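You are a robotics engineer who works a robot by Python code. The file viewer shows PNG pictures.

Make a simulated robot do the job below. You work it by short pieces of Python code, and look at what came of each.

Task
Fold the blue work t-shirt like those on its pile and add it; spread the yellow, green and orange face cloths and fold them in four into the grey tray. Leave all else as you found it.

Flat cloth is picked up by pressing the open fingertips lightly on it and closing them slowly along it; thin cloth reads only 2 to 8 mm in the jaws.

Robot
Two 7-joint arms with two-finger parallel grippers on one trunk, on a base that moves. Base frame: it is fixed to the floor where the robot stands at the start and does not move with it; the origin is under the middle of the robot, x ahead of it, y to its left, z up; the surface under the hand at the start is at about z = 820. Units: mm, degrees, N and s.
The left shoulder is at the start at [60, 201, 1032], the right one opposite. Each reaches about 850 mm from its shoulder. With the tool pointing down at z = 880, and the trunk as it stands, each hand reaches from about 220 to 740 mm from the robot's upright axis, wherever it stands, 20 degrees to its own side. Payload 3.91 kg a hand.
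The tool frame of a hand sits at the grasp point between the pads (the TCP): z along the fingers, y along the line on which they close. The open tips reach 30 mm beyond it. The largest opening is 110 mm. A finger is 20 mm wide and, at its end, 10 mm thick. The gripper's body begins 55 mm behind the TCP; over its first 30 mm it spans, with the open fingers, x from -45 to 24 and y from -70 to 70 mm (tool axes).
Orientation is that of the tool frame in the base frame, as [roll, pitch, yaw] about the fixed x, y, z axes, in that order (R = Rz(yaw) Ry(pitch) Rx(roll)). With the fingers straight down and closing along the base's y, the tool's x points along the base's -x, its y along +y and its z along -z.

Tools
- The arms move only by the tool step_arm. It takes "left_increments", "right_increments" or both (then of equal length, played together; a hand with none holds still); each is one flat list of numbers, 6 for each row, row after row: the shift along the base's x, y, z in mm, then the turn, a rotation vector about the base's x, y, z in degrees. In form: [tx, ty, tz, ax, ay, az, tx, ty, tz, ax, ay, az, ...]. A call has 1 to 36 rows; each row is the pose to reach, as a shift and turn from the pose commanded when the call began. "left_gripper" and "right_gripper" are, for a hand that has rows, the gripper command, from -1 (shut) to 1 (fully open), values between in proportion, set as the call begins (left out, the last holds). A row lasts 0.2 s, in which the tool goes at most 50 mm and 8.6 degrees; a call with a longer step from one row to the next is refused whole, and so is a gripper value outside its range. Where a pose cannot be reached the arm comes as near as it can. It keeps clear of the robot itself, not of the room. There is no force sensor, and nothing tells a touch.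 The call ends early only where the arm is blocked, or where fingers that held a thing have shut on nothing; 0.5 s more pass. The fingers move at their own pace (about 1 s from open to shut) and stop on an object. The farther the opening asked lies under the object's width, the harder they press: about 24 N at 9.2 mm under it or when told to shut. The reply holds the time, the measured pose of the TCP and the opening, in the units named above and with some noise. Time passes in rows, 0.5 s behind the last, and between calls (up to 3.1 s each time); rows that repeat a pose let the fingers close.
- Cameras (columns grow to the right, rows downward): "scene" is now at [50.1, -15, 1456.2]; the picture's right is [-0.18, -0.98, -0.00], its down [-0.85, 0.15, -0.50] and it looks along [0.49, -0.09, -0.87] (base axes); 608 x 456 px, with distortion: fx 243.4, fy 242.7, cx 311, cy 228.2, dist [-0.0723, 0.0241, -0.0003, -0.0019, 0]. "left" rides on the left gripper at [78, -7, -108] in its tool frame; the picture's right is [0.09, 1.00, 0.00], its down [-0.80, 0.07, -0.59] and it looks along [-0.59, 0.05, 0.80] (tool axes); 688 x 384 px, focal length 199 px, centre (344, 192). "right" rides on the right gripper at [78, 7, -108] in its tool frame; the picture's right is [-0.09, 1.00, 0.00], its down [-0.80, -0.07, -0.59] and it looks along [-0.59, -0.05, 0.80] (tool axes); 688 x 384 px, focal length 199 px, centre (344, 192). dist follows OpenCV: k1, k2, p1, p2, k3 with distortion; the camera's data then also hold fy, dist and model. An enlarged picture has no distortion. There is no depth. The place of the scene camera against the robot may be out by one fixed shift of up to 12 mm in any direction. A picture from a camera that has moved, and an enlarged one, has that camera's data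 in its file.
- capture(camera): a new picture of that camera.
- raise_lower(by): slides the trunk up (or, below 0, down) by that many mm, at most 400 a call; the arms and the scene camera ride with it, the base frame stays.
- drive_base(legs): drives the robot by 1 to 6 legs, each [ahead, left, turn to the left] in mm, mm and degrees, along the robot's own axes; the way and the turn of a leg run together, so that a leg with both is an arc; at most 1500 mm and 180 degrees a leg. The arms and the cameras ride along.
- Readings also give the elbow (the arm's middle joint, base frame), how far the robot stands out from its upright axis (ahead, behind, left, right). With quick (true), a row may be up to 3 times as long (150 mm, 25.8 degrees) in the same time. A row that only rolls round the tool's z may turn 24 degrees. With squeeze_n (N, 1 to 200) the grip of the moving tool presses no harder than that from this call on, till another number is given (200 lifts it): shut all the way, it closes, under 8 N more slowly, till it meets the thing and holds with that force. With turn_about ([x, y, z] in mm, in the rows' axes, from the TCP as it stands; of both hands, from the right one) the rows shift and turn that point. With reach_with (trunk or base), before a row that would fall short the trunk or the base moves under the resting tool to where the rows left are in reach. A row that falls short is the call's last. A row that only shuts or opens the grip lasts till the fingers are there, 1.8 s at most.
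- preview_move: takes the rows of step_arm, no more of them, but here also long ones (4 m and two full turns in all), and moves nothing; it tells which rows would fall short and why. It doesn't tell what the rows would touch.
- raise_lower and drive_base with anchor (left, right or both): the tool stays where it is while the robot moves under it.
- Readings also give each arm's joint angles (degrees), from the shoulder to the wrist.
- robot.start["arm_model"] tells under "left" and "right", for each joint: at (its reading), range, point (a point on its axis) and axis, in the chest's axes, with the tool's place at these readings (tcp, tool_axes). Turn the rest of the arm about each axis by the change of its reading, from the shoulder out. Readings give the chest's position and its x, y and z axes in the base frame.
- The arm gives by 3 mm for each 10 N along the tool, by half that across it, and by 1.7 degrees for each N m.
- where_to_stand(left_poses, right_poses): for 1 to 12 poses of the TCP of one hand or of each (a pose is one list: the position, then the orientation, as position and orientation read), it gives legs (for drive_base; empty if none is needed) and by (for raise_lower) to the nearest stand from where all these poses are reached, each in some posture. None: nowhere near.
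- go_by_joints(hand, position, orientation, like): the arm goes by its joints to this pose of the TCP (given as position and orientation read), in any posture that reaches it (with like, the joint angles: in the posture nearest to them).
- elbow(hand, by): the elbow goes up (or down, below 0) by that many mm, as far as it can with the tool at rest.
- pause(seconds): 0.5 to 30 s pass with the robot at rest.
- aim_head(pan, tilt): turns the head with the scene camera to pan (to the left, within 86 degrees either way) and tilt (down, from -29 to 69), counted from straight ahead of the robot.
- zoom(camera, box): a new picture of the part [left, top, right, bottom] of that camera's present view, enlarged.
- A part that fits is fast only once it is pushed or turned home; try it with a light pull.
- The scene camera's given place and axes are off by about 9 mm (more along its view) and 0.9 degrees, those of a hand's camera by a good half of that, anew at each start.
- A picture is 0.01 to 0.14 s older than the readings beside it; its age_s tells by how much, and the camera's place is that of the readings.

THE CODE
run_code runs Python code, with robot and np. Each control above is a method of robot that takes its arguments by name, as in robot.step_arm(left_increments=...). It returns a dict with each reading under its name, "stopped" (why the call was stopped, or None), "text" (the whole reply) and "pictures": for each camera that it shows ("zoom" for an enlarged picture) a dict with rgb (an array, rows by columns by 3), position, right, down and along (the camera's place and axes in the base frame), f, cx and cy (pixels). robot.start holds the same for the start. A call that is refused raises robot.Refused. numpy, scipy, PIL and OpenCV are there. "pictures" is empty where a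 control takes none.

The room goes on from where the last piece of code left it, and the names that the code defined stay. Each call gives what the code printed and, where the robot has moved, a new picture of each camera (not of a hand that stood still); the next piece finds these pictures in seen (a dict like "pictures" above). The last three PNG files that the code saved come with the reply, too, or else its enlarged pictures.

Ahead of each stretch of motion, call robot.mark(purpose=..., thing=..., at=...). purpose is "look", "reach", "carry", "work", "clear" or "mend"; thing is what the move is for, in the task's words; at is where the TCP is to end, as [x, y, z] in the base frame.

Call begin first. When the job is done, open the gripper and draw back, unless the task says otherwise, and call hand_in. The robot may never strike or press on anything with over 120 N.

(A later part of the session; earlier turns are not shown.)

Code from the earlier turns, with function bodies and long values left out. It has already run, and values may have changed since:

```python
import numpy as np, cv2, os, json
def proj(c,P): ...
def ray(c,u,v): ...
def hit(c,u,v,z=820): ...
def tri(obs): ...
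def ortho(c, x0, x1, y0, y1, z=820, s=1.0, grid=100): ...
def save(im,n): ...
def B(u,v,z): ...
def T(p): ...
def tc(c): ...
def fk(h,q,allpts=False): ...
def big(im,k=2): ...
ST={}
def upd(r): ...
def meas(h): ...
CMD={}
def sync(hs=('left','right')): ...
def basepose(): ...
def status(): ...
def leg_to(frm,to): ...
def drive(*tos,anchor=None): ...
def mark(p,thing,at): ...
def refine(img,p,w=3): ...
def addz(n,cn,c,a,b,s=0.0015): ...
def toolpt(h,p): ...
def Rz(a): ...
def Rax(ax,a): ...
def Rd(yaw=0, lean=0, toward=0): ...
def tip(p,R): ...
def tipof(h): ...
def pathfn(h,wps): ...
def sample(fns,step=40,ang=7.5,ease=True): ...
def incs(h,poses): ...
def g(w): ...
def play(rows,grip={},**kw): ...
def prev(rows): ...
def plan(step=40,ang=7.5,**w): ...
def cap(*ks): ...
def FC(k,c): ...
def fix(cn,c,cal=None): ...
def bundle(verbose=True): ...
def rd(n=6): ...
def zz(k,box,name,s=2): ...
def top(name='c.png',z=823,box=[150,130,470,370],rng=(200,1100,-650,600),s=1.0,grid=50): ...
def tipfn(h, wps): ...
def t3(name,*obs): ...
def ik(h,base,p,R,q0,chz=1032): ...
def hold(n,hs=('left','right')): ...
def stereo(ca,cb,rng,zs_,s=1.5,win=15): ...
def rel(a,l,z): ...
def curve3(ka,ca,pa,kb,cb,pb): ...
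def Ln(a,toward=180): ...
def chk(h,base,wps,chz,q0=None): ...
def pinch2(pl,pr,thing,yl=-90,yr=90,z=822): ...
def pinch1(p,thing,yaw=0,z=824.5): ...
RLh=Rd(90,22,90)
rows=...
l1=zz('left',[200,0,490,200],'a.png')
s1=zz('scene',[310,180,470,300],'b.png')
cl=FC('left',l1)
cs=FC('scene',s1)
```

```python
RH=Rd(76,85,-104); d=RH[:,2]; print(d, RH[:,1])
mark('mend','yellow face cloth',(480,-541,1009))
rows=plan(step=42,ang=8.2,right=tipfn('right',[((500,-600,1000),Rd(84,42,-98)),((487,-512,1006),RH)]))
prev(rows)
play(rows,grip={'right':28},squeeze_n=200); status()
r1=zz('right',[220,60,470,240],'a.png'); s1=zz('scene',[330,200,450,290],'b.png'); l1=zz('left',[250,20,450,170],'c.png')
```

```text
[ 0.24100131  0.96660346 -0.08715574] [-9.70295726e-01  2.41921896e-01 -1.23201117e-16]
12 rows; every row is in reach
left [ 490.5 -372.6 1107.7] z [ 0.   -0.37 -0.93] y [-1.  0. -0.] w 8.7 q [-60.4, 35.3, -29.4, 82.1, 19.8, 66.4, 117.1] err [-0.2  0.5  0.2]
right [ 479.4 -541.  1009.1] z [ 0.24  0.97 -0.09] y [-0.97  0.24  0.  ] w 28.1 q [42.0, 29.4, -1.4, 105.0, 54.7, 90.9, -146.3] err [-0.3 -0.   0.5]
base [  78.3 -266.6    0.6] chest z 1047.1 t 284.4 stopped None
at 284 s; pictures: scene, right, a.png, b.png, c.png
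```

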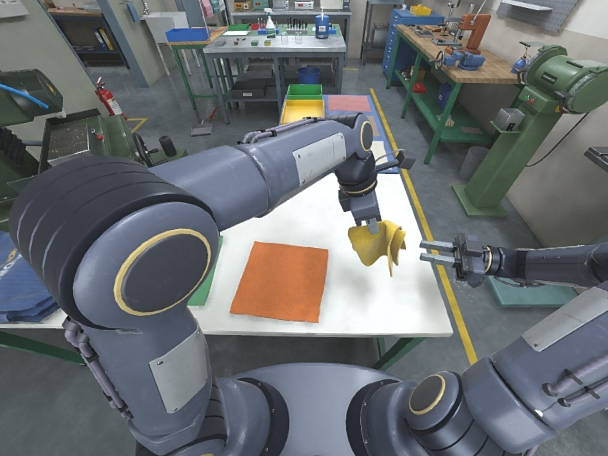

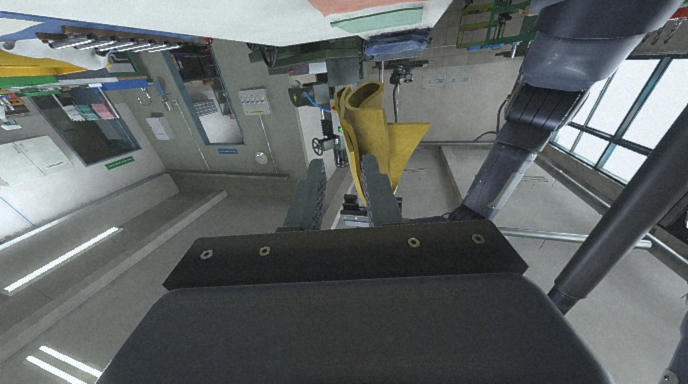

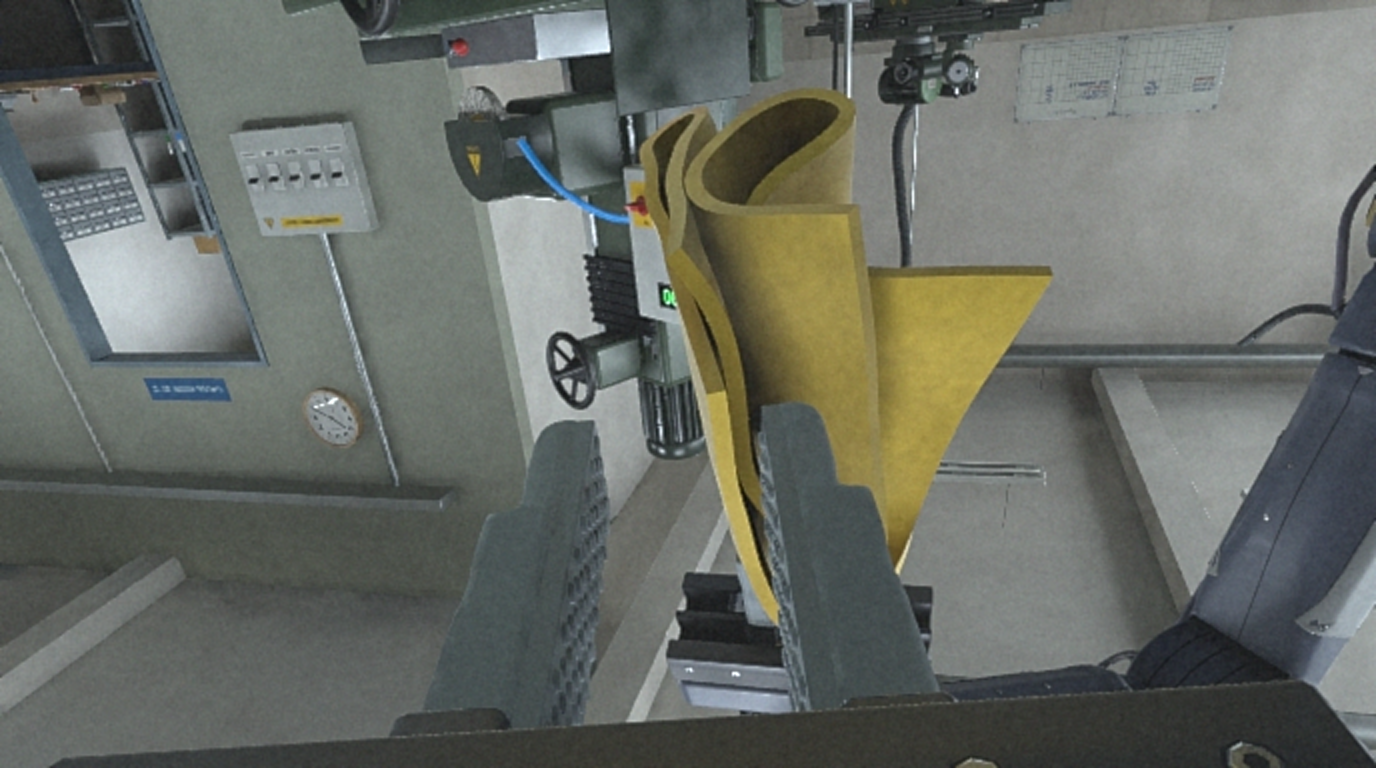

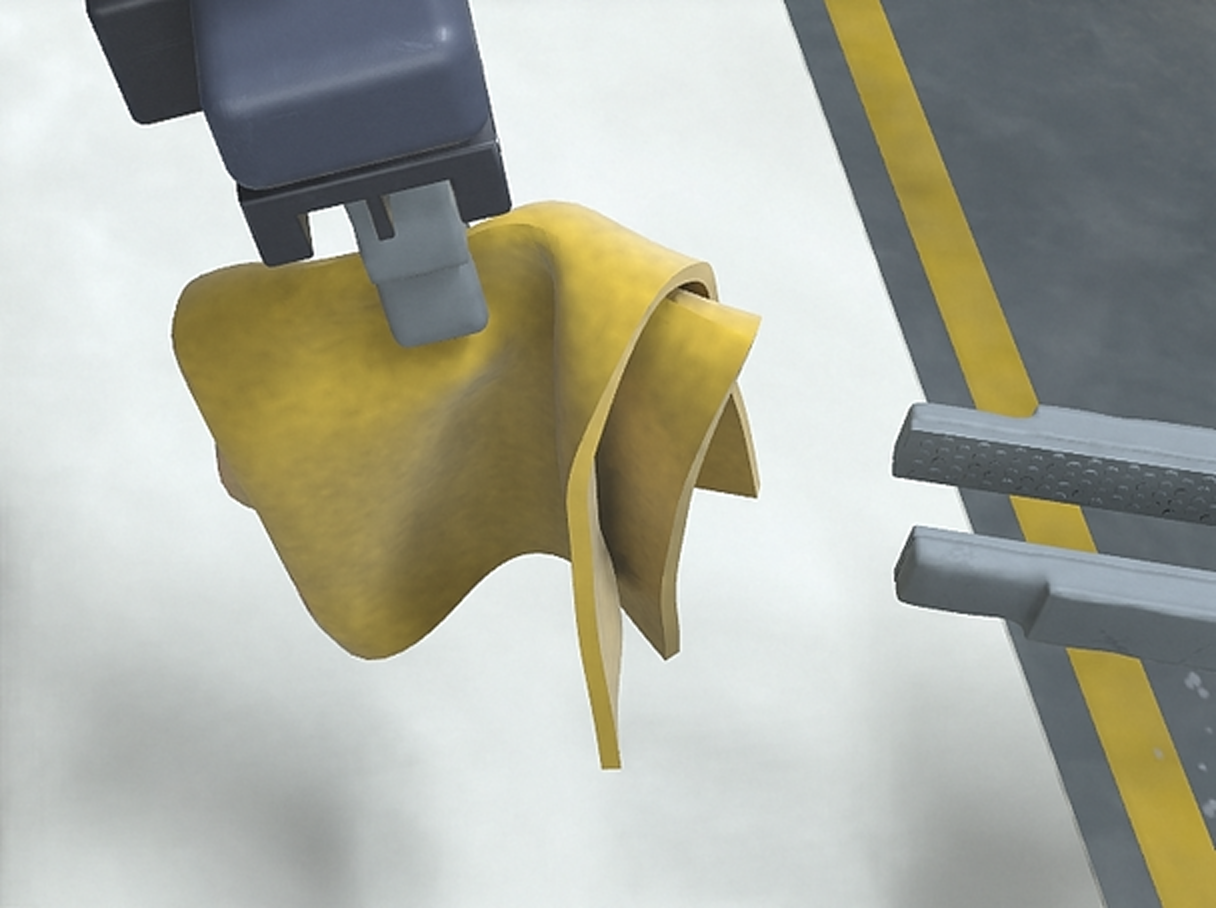

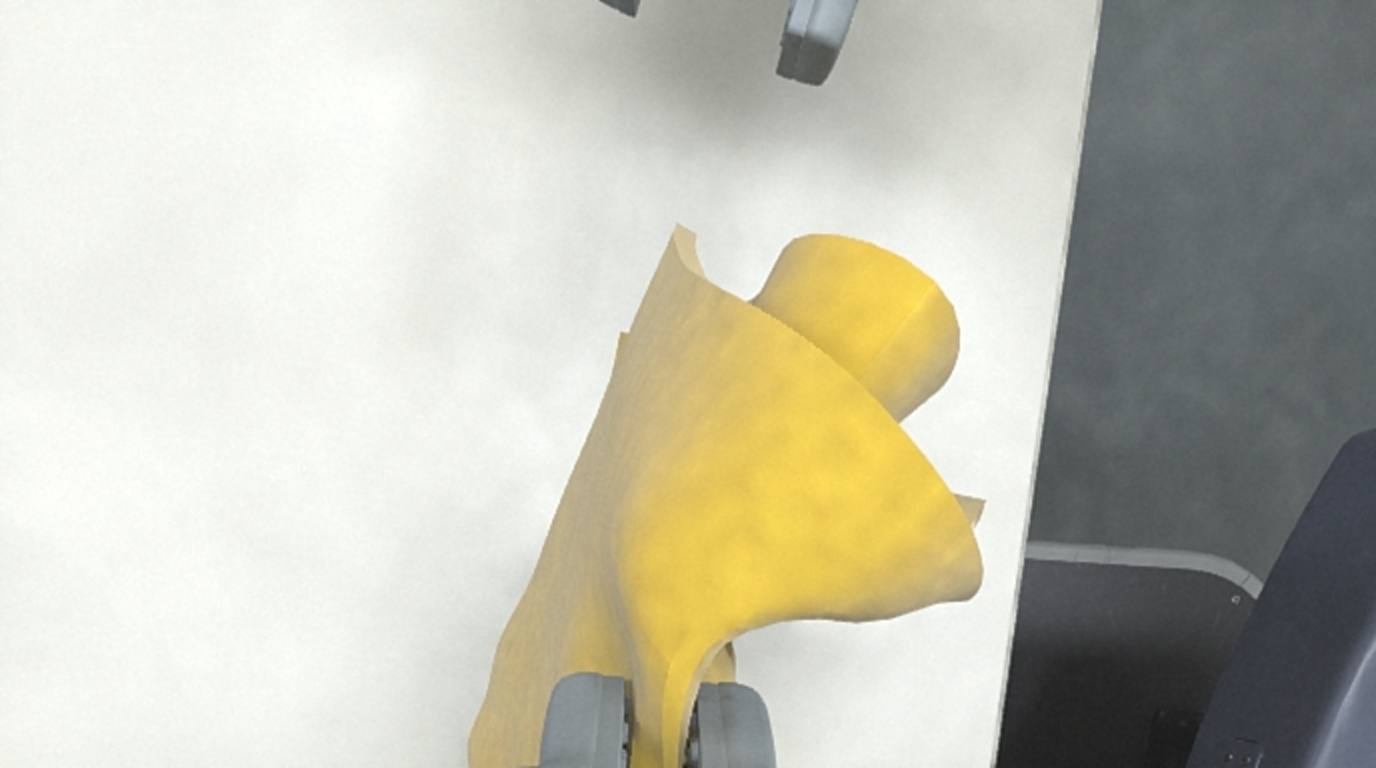

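```python
t0=tipof('right');Rh=CMD['right'][1]
def loc(p): return (Rh.T@(p-t0)).round(1)
C=t3('outer far',('right',r1,716,394),('scene',s1,757,496),('left',l1,686,229));print(loc(C))
I=t3('inner far',('right',r1,678,252),('left',l1,622,333));print(loc(I))
p=t3('inner near',('right',r1,855,208),('scene',s1,672,655));print(loc(p))
p=t3('outer near',('right',r1,1050,270),('scene',s1,610,768),('left',l1,984,505));print(loc(p))
print(Rh.round(2))
cr=FC('right',r1);cs=FC('scene',s1)
# inner far edge candidates
for a,b in [(700,280),(730,340),(745,420)]:
    dd=ray(cr,a/2,b/2);o=cr['position']
    # intersect with plane of far leg (through C and I, vertical)
    n=np.cross(I-C,[0,0,1.]);n/=np.linalg.norm(n)
    print((a,b),[loc(o+dd*k) for k in (170,185,200)])
```

```text
outer far [ 489. -477. 1006.] [0.7 0.9 1. ]
[-2.6  6.8 34.5]
inner far [ 500. -463.  979.] [1.9 1.9]
[22.  -0.8 52.6]
inner near [ 461. -459.  973.] [0.4 0.4]
[29.  38.  48.1]
outer near [ 418. -431.  993.] [0.1 0.5 0.5]
[ 7.5 86.3 63. ]
[[-0.02 -0.97  0.24]
 [-0.08  0.24  0.97]
 [-1.   -0.   -0.09]]
(700, 280) [array([24.8,  5.6, 25.5]), array([20. ,  5.4, 39.7]), array([15.3,  5.3, 54. ])]
(730, 340) [array([14.1, 10.5, 21.5]), array([ 8.4, 10.8, 35.4]), array([ 2.7, 11.1, 49.2])]
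(745, 420) [array([ 0.1, 12.4, 14.9]), array([-6.9, 12.8, 28.2]), array([-13.8,  13.3,  41.5])]
at 284 s; pictures: none, as the robot has not moved
```

```python
tg=t0+Rh@np.array([-10,6.5,53.5]);print(tg)
mark('mend','yellow face cloth',tuple(tg-30*Rh[:,2]))
rows=plan(step=22,right=tipfn('right',[(t0+Rh@np.array([-8,6.5,25]),Rh),(tg,Rh)]))
play(rows,squeeze_n=200)
play(hold(1,('right',)),grip={'right':0},squeeze_n=25); status()
r1=zz('right',[220,60,470,240],'a.png'); s1=zz('scene',[330,200,450,290],'b.png')
```

```text
[ 493.79749668 -457.86855422 1011.29911474]
left [ 490.5 -372.7 1107.7] z [ 0.   -0.37 -0.93] y [-1.  0. -0.] w 8.7 q [-60.4, 35.3, -29.4, 82.1, 19.8, 66.5, 117.1] err [-0.2  0.4  0.2]
right [ 486.3 -486.7 1014.4] z [ 0.24  0.97 -0.09] y [-0.97  0.24  0.  ] w 4.4 q [37.3, 27.8, 1.6, 111.4, 58.8, 83.3, -146.8] err [-0.3  0.2  0.5]
base [  78.3 -266.6    0.6] chest z 1047.1 t 286.5 stopped None
at 287 s; pictures: scene, right, a.png, b.png
```

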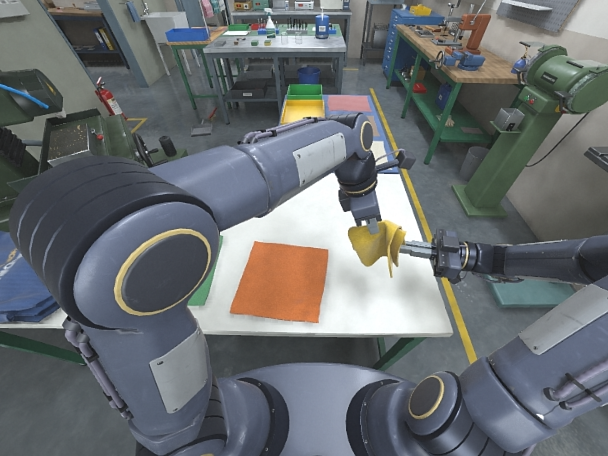

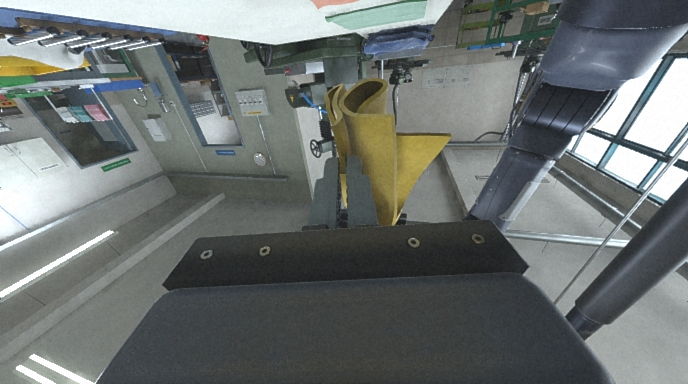

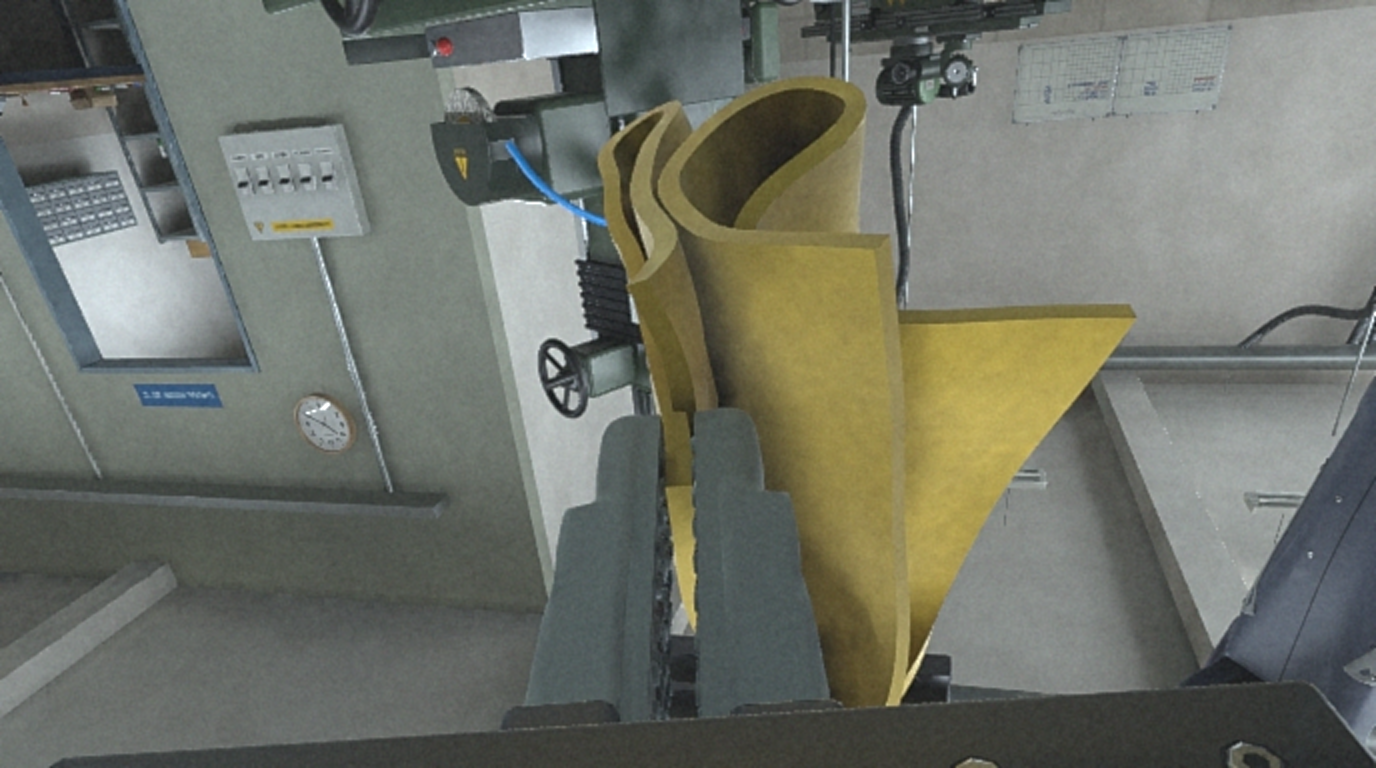

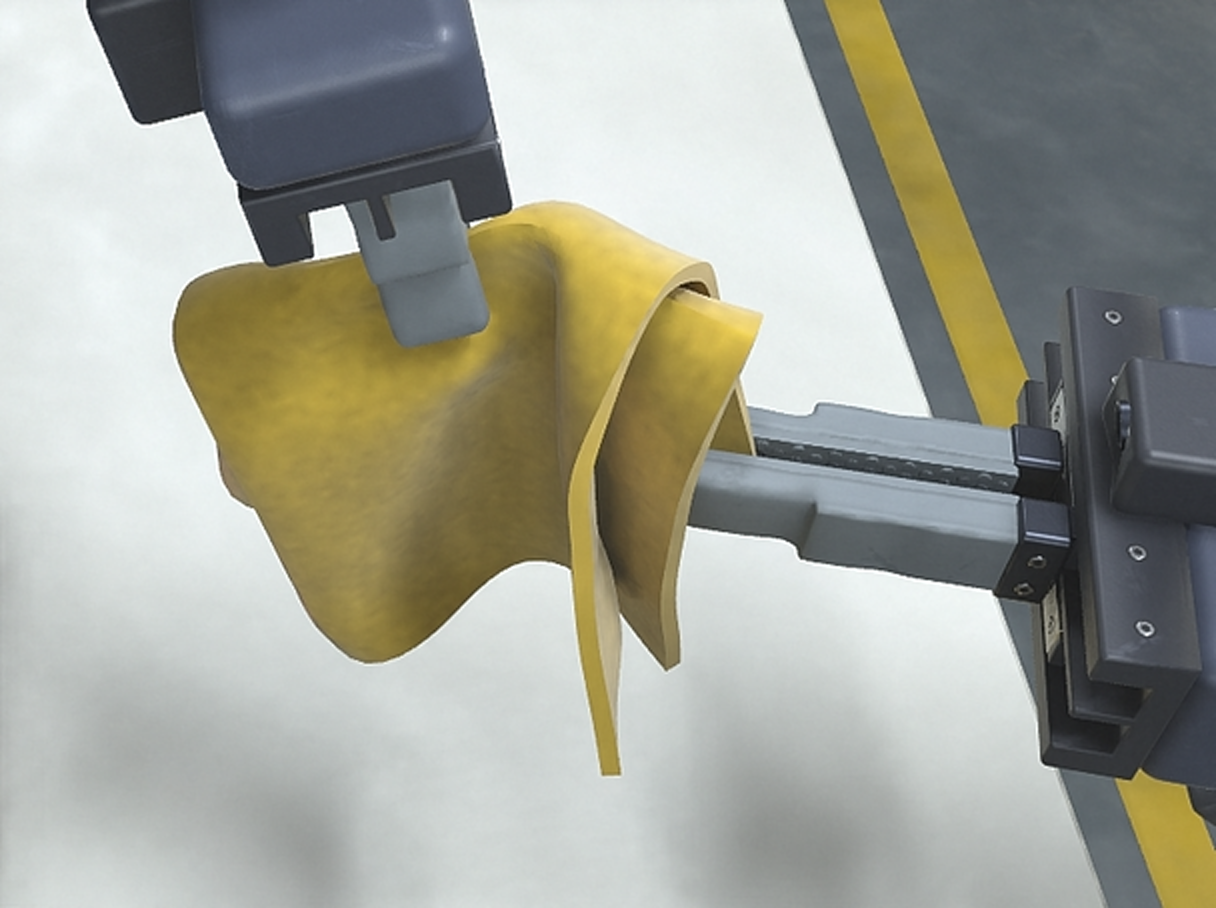

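```python
mark('mend','yellow face cloth',(490,-530,1215))
upd(robot.raise_lower(by=90));sync()
print(tipof('left'),tipof('right'))
play(hold(1,('left',)),grip={'left':40},squeeze_n=200)
rl=[((490,-350,1195),Rd(90,28,90)),((490,-350,1170),Rd(90,42,90)),((490,-380,1130),Rd(90,52,90))]
rr=[((492,-490,1115),Rd(80,62,-100)),((490,-520,1155),Rd(85,35,-95)),((490,-530,1185),Rd(90,12,-90))]
rows=plan(step=35,ang=8,left=tipfn('left',rl),right=tipfn('right',rr))
prev(rows)
play(rows,squeeze_n=25); status()
P=cap(); save(big(P['scene']['rgb'],2),'a.png'); save(big(P['left']['rgb'],2),'b.png'); save(big(P['right']['rgb'],2),'c.png')
```

```text
[ 491.44956357 -383.66471569 1168.56495478] [ 493.85676858 -458.46787103 1100.88823033]
11 rows; every row is in reach
left [ 489.6 -355.8 1149.1] z [-0.   -0.79 -0.62] y [-1.  0.  0.] w 39.7 q [-39.1, 29.6, -16.3, 104.1, 54.3, 47.1, 76.6] err [-0.4  0.5  0.6]
right [ 489.5 -535.4 1215.5] z [ 0.    0.2  -0.98] y [-1. -0. -0.] w 4.0 q [5.8, 5.8, 4.2, 90.5, -8.9, 83.2, -90.1] err [-0.5  0.8  1.2]
base [  78.3 -266.6    0.6] chest z 1137.3 t 292.2 stopped None
at 292 s; pictures: scene, right, left, a.png, b.png, c.png
```

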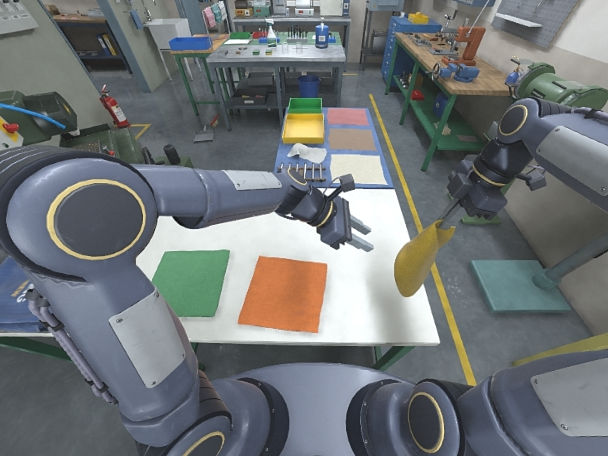

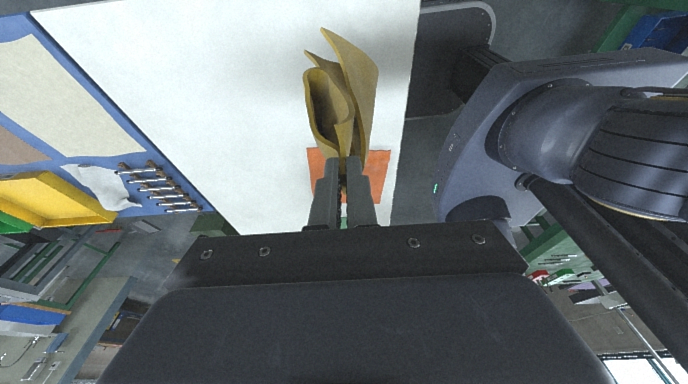

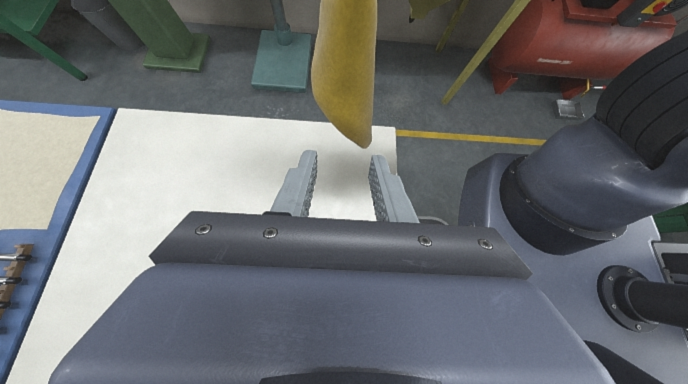

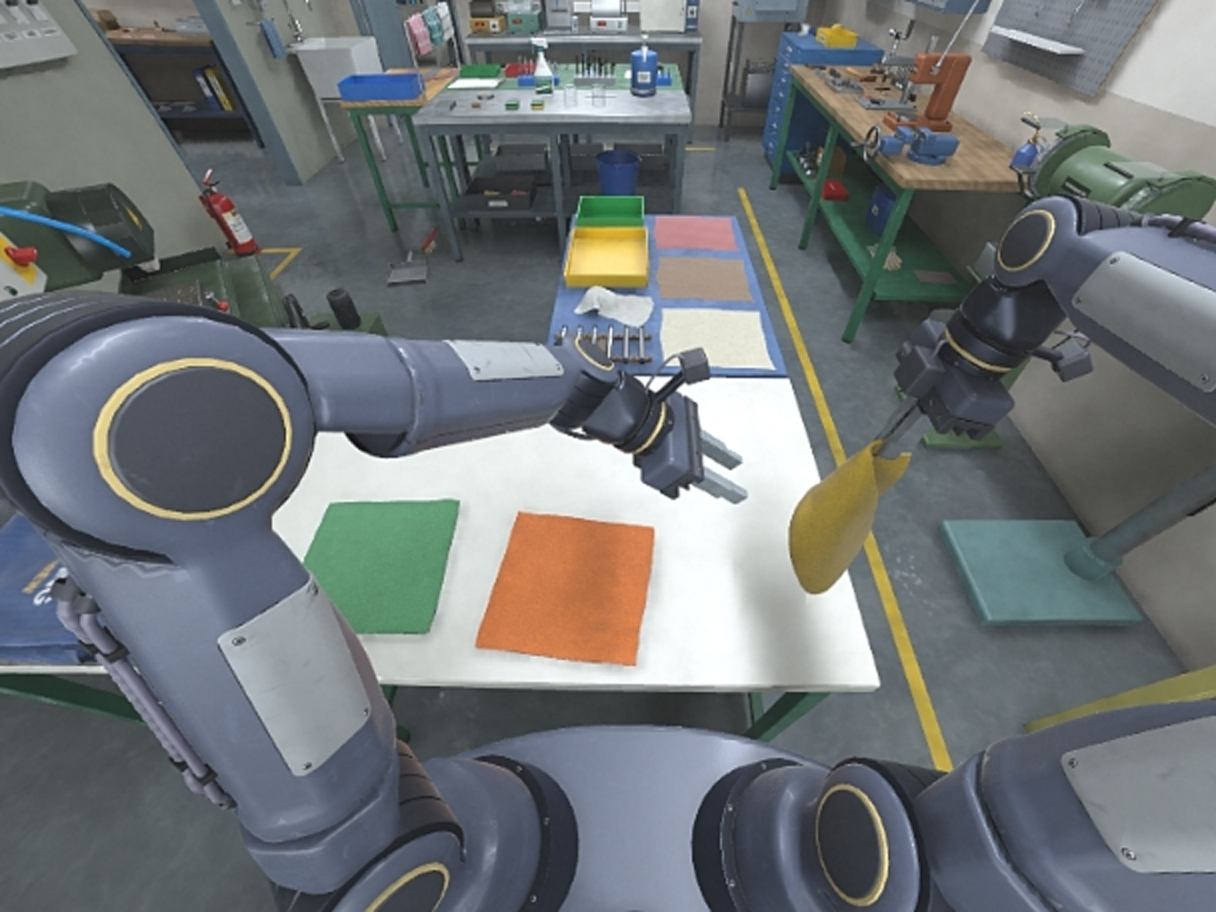

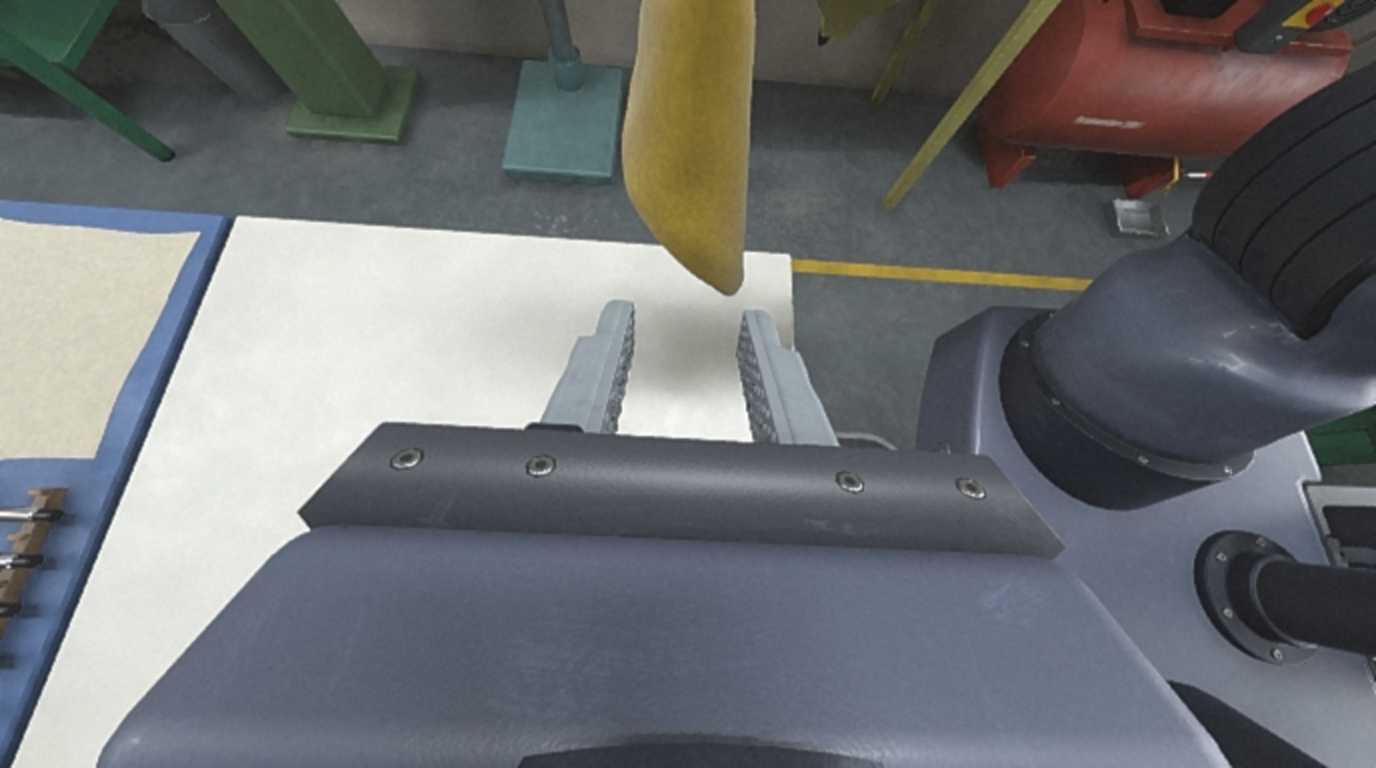

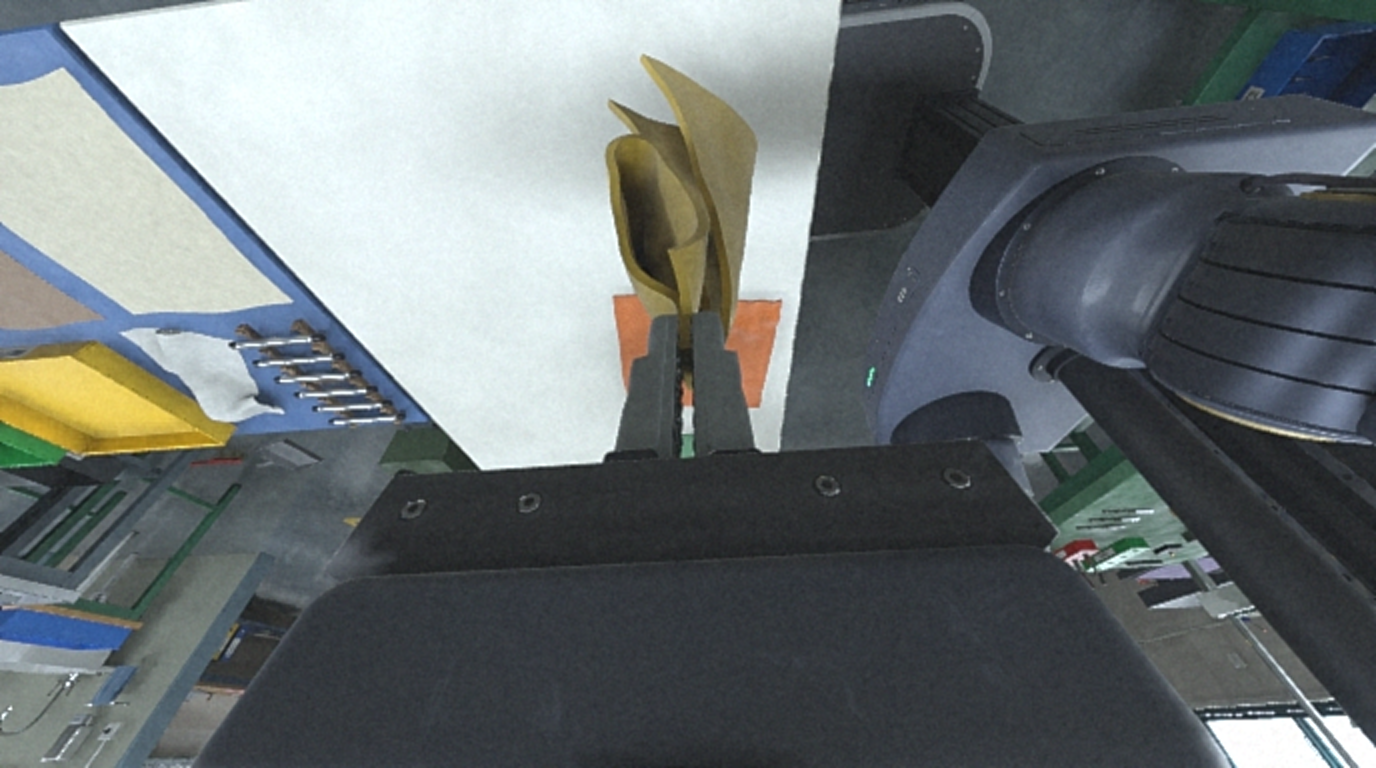

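```python
r1=zz('right',[260,15,430,175],'a.png',s=2); s1=zz('scene',[375,205,495,305],'b.png')
```

```text
at 296 s; pictures: a.png, b.png
```

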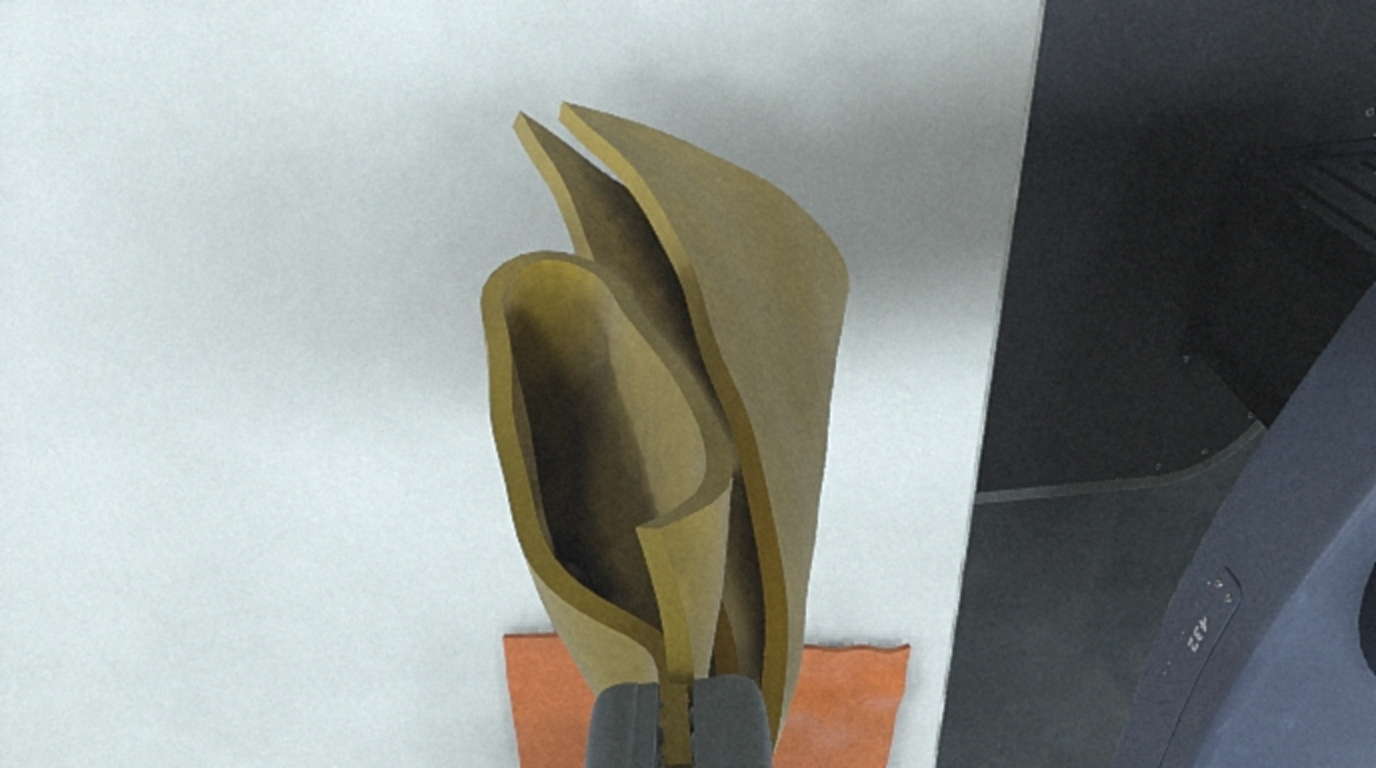

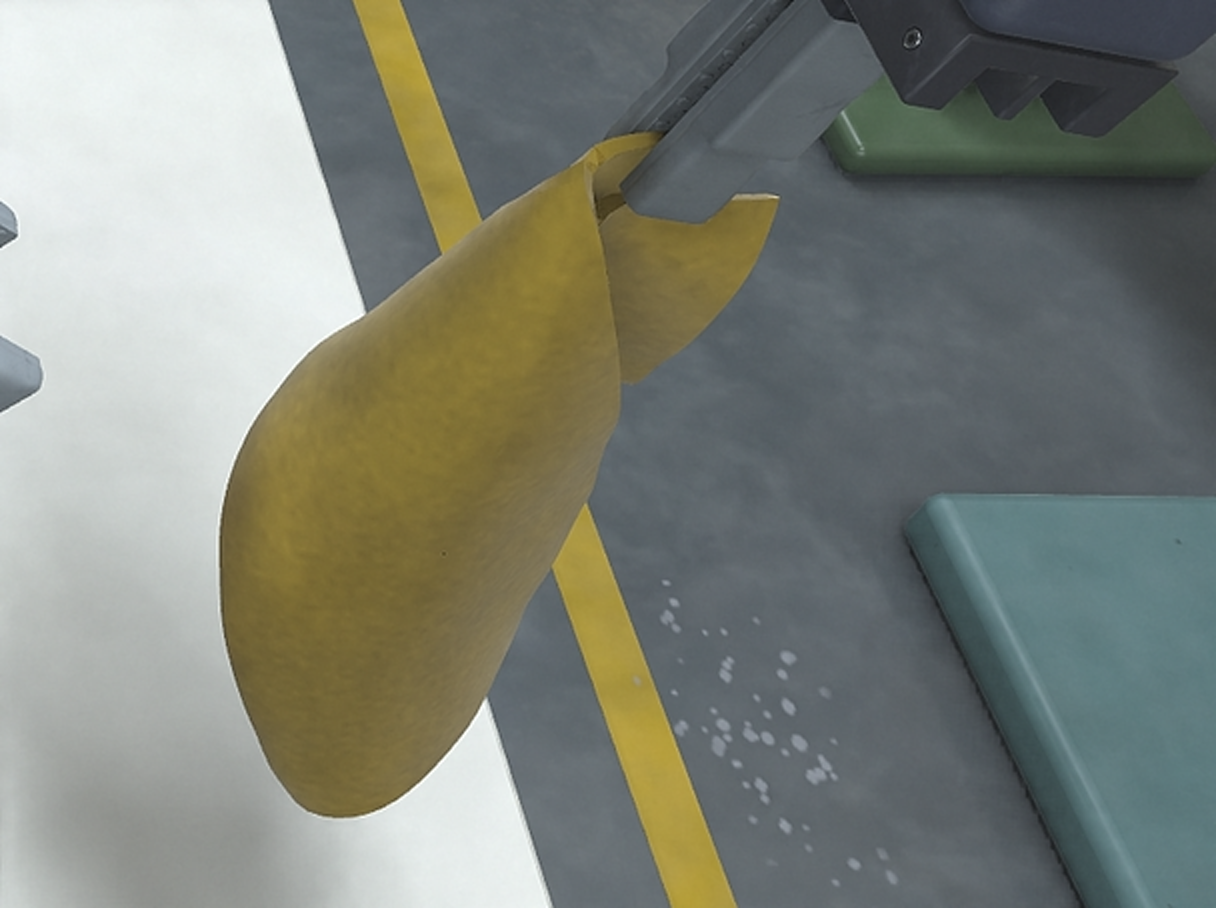

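```python
rl=[((490,-340,1140),Rd(0,58,90)),((490,-415,1170),Rd(-90,68,90))]
rr=[((490,-535,1175),Rd(0,16,-90)),((490,-520,1160),Rd(-90,22,-90))]
chk('left',basepose(),rl+[((490,-470,1160),Rd(-90,68,90))],1137);chk('right',basepose(),rr+[((490,-590,1100),Rd(-90,55,-90))],1137)
rows=plan(step=40,ang=8.3,left=tipfn('left',rl),right=tipfn('right',rr))
prev(rows)
```

```text
left [ 490 -340 1140] [-21.  25.  -3. 108.  54.  48. -20.] 0.0
left [ 490 -415 1170] [  -8.   33.   23.  105.   58.   37. -111.] 0.0
left [ 490 -470 1160] [ -14.   39.   24.  101.   60.   30. -111.] 0.0
right [ 490 -535 1175] [ 3.  7. -3. 91. -4. 82. -5.] 0.0
right [ 490 -520 1160] [ -0.   8. -10.  93.   3.  79.  80.] 0.0
right [ 490 -590 1100] [ 30.  25. -10.  85.  31.  94.  46.] 0.0
23 rows; every row is in reach
at 297 s; pictures: scene
```

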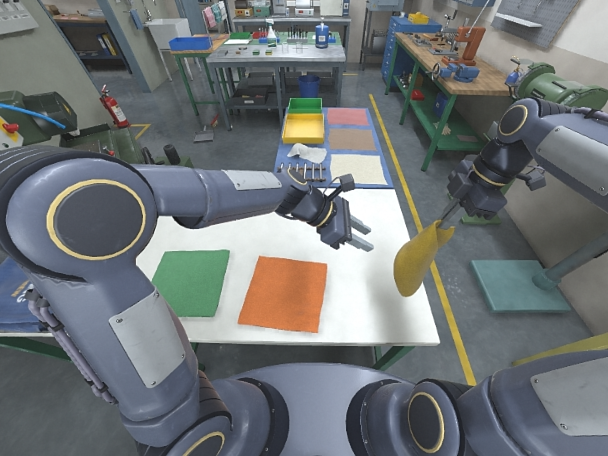

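```python
mark('mend','yellow face cloth',(490,-387,1181))
play(rows,grip={'left':30},squeeze_n=25); status()
r1=zz('right',[230,10,460,190],'a.png'); s1=zz('scene',[350,195,480,295],'b.png'); l1=zz('left',[230,60,460,230],'c.png')
```

```text
left [ 489.6 -387.4 1183. ] z [-0.   -0.93 -0.37] y [ 1.   -0.01 -0.  ] w 29.7 q [-12.1, 31.7, 18.3, 105.0, 61.0, 38.7, -112.4] err [-0.4 -0.3  1.8]
right [ 489.7 -529.9 1188.8] z [-0.01  0.38 -0.93] y [ 1.    0.01 -0.  ] w 2.8 q [0.0, 7.5, -9.7, 93.2, 3.2, 79.9, 80.1] err [-0.3  1.3  1. ]
base [  78.3 -266.6    0.6] chest z 1136.8 t 302.3 stopped None
at 303 s; pictures: scene, right, left, a.png, b.png, c.png
```

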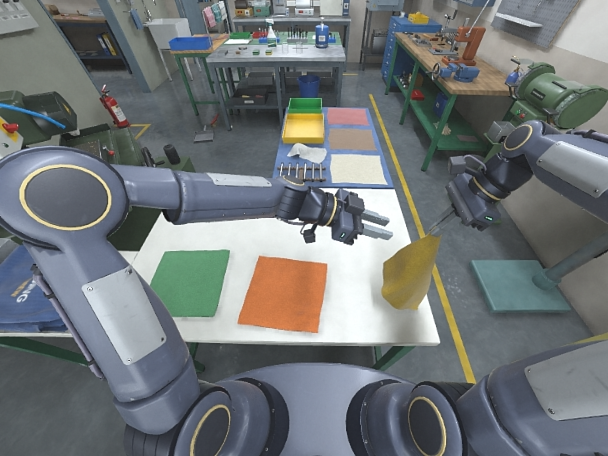

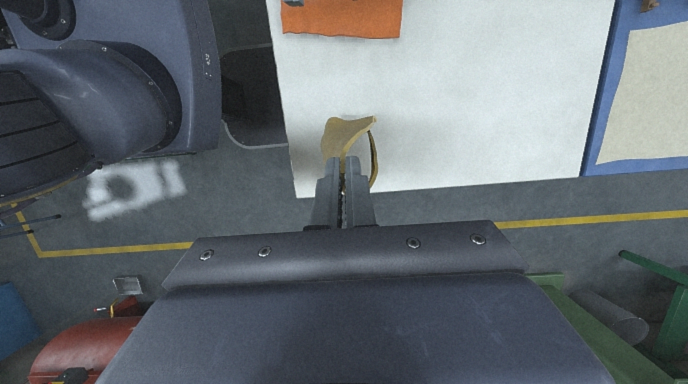

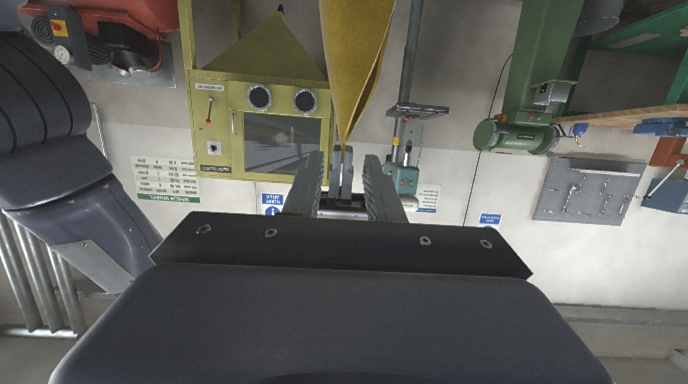

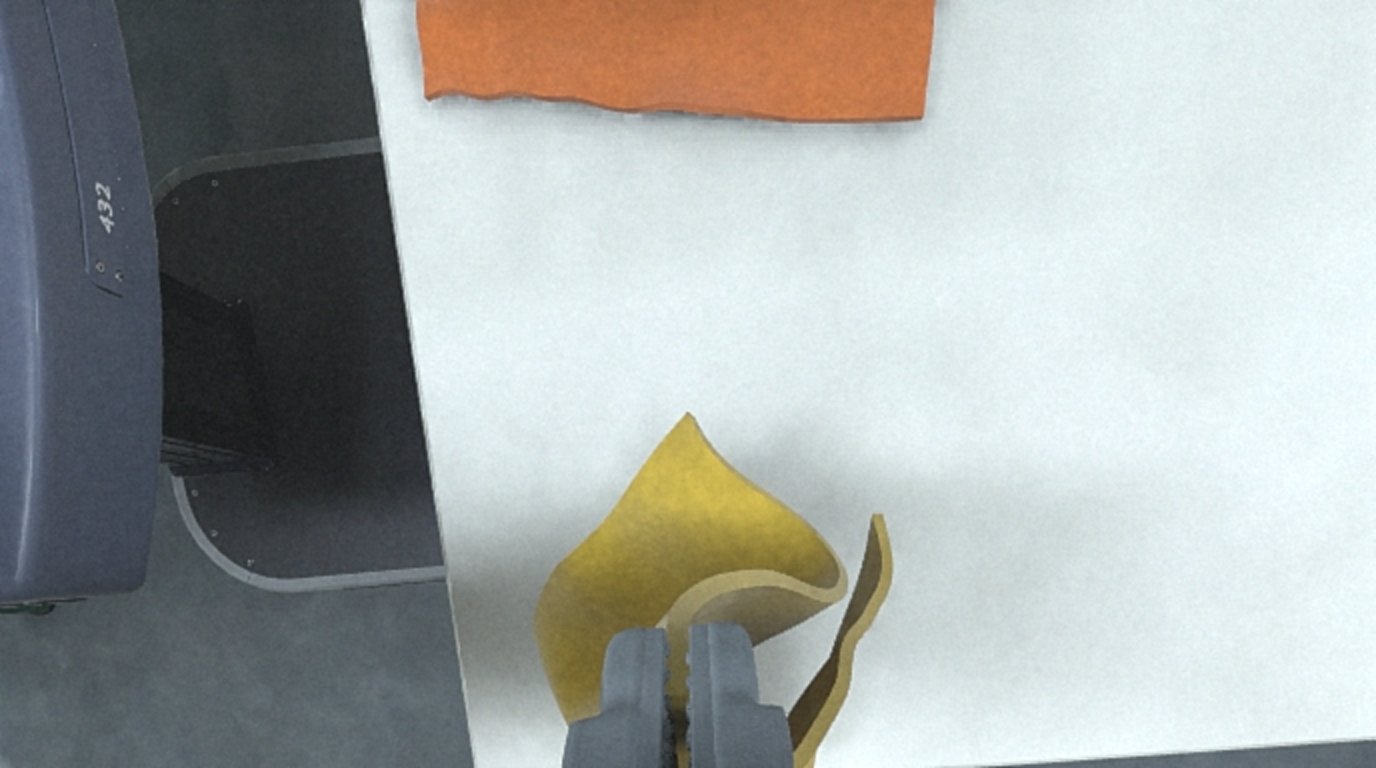

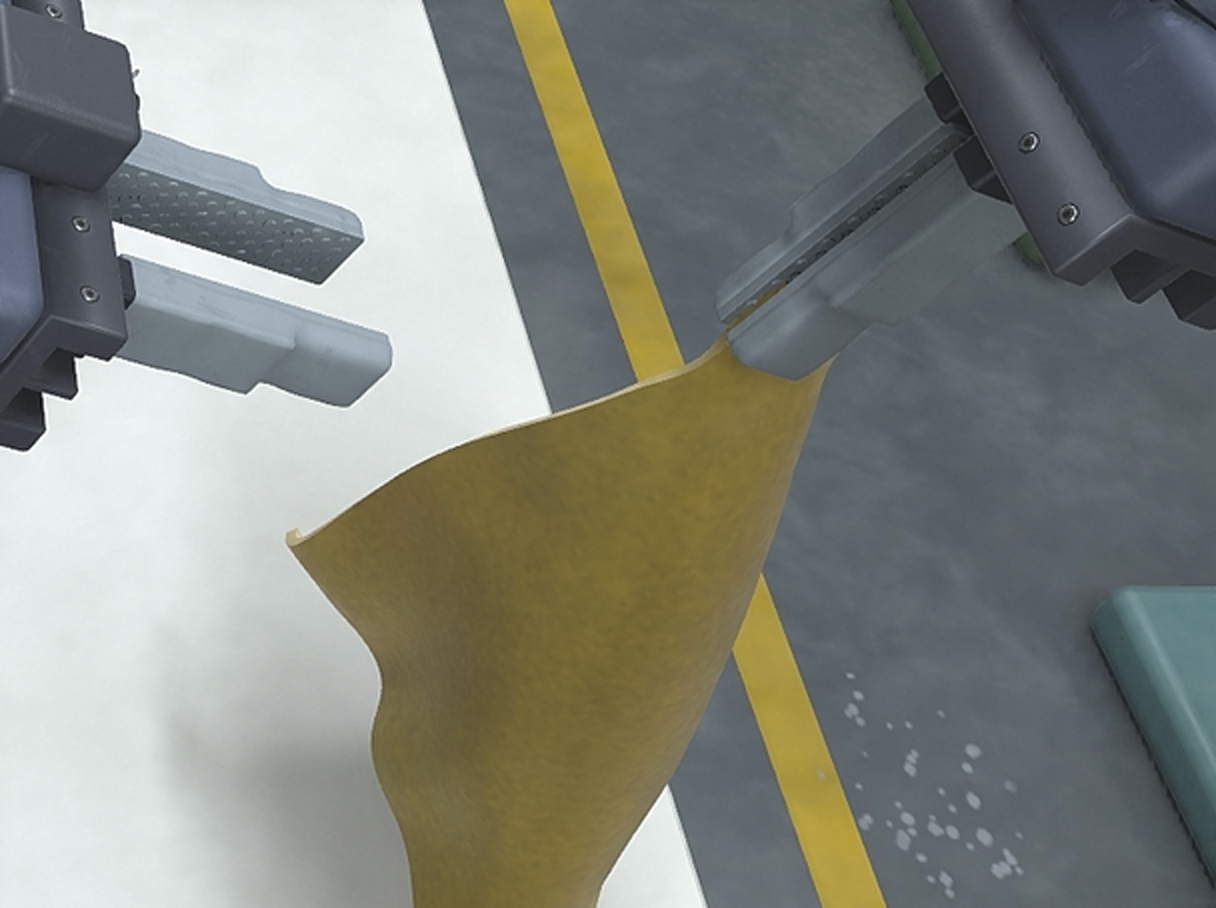

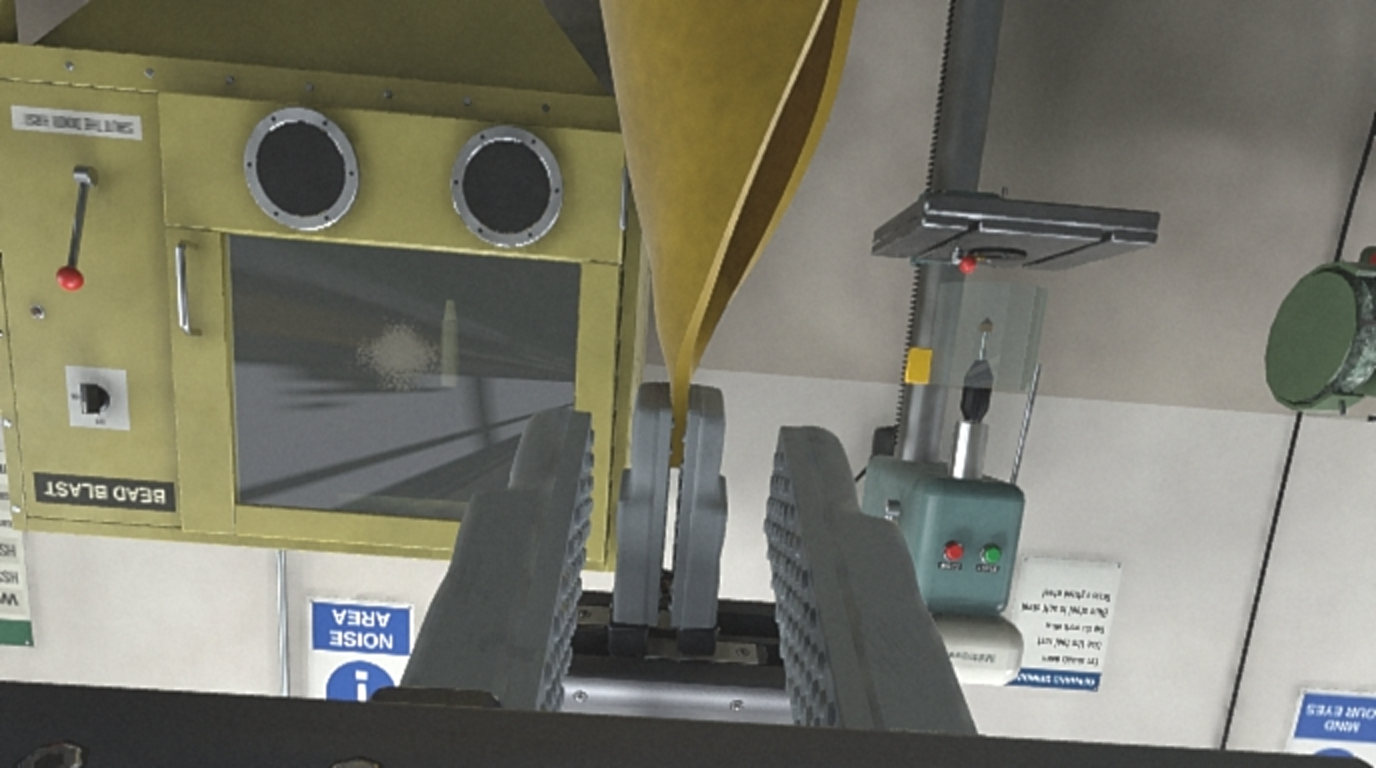

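```python
Ti=t3('Ti',('right',r1,689,414),('scene',s1,290,540))
s2=zz('scene',[365,240,425,320],'b.png'); r2=zz('right',[310,100,390,160],'a.png')
```

```text
Ti [ 499. -443. 1037.] [15.6 15.6]
at 307 s; pictures: b.png, a.png
```

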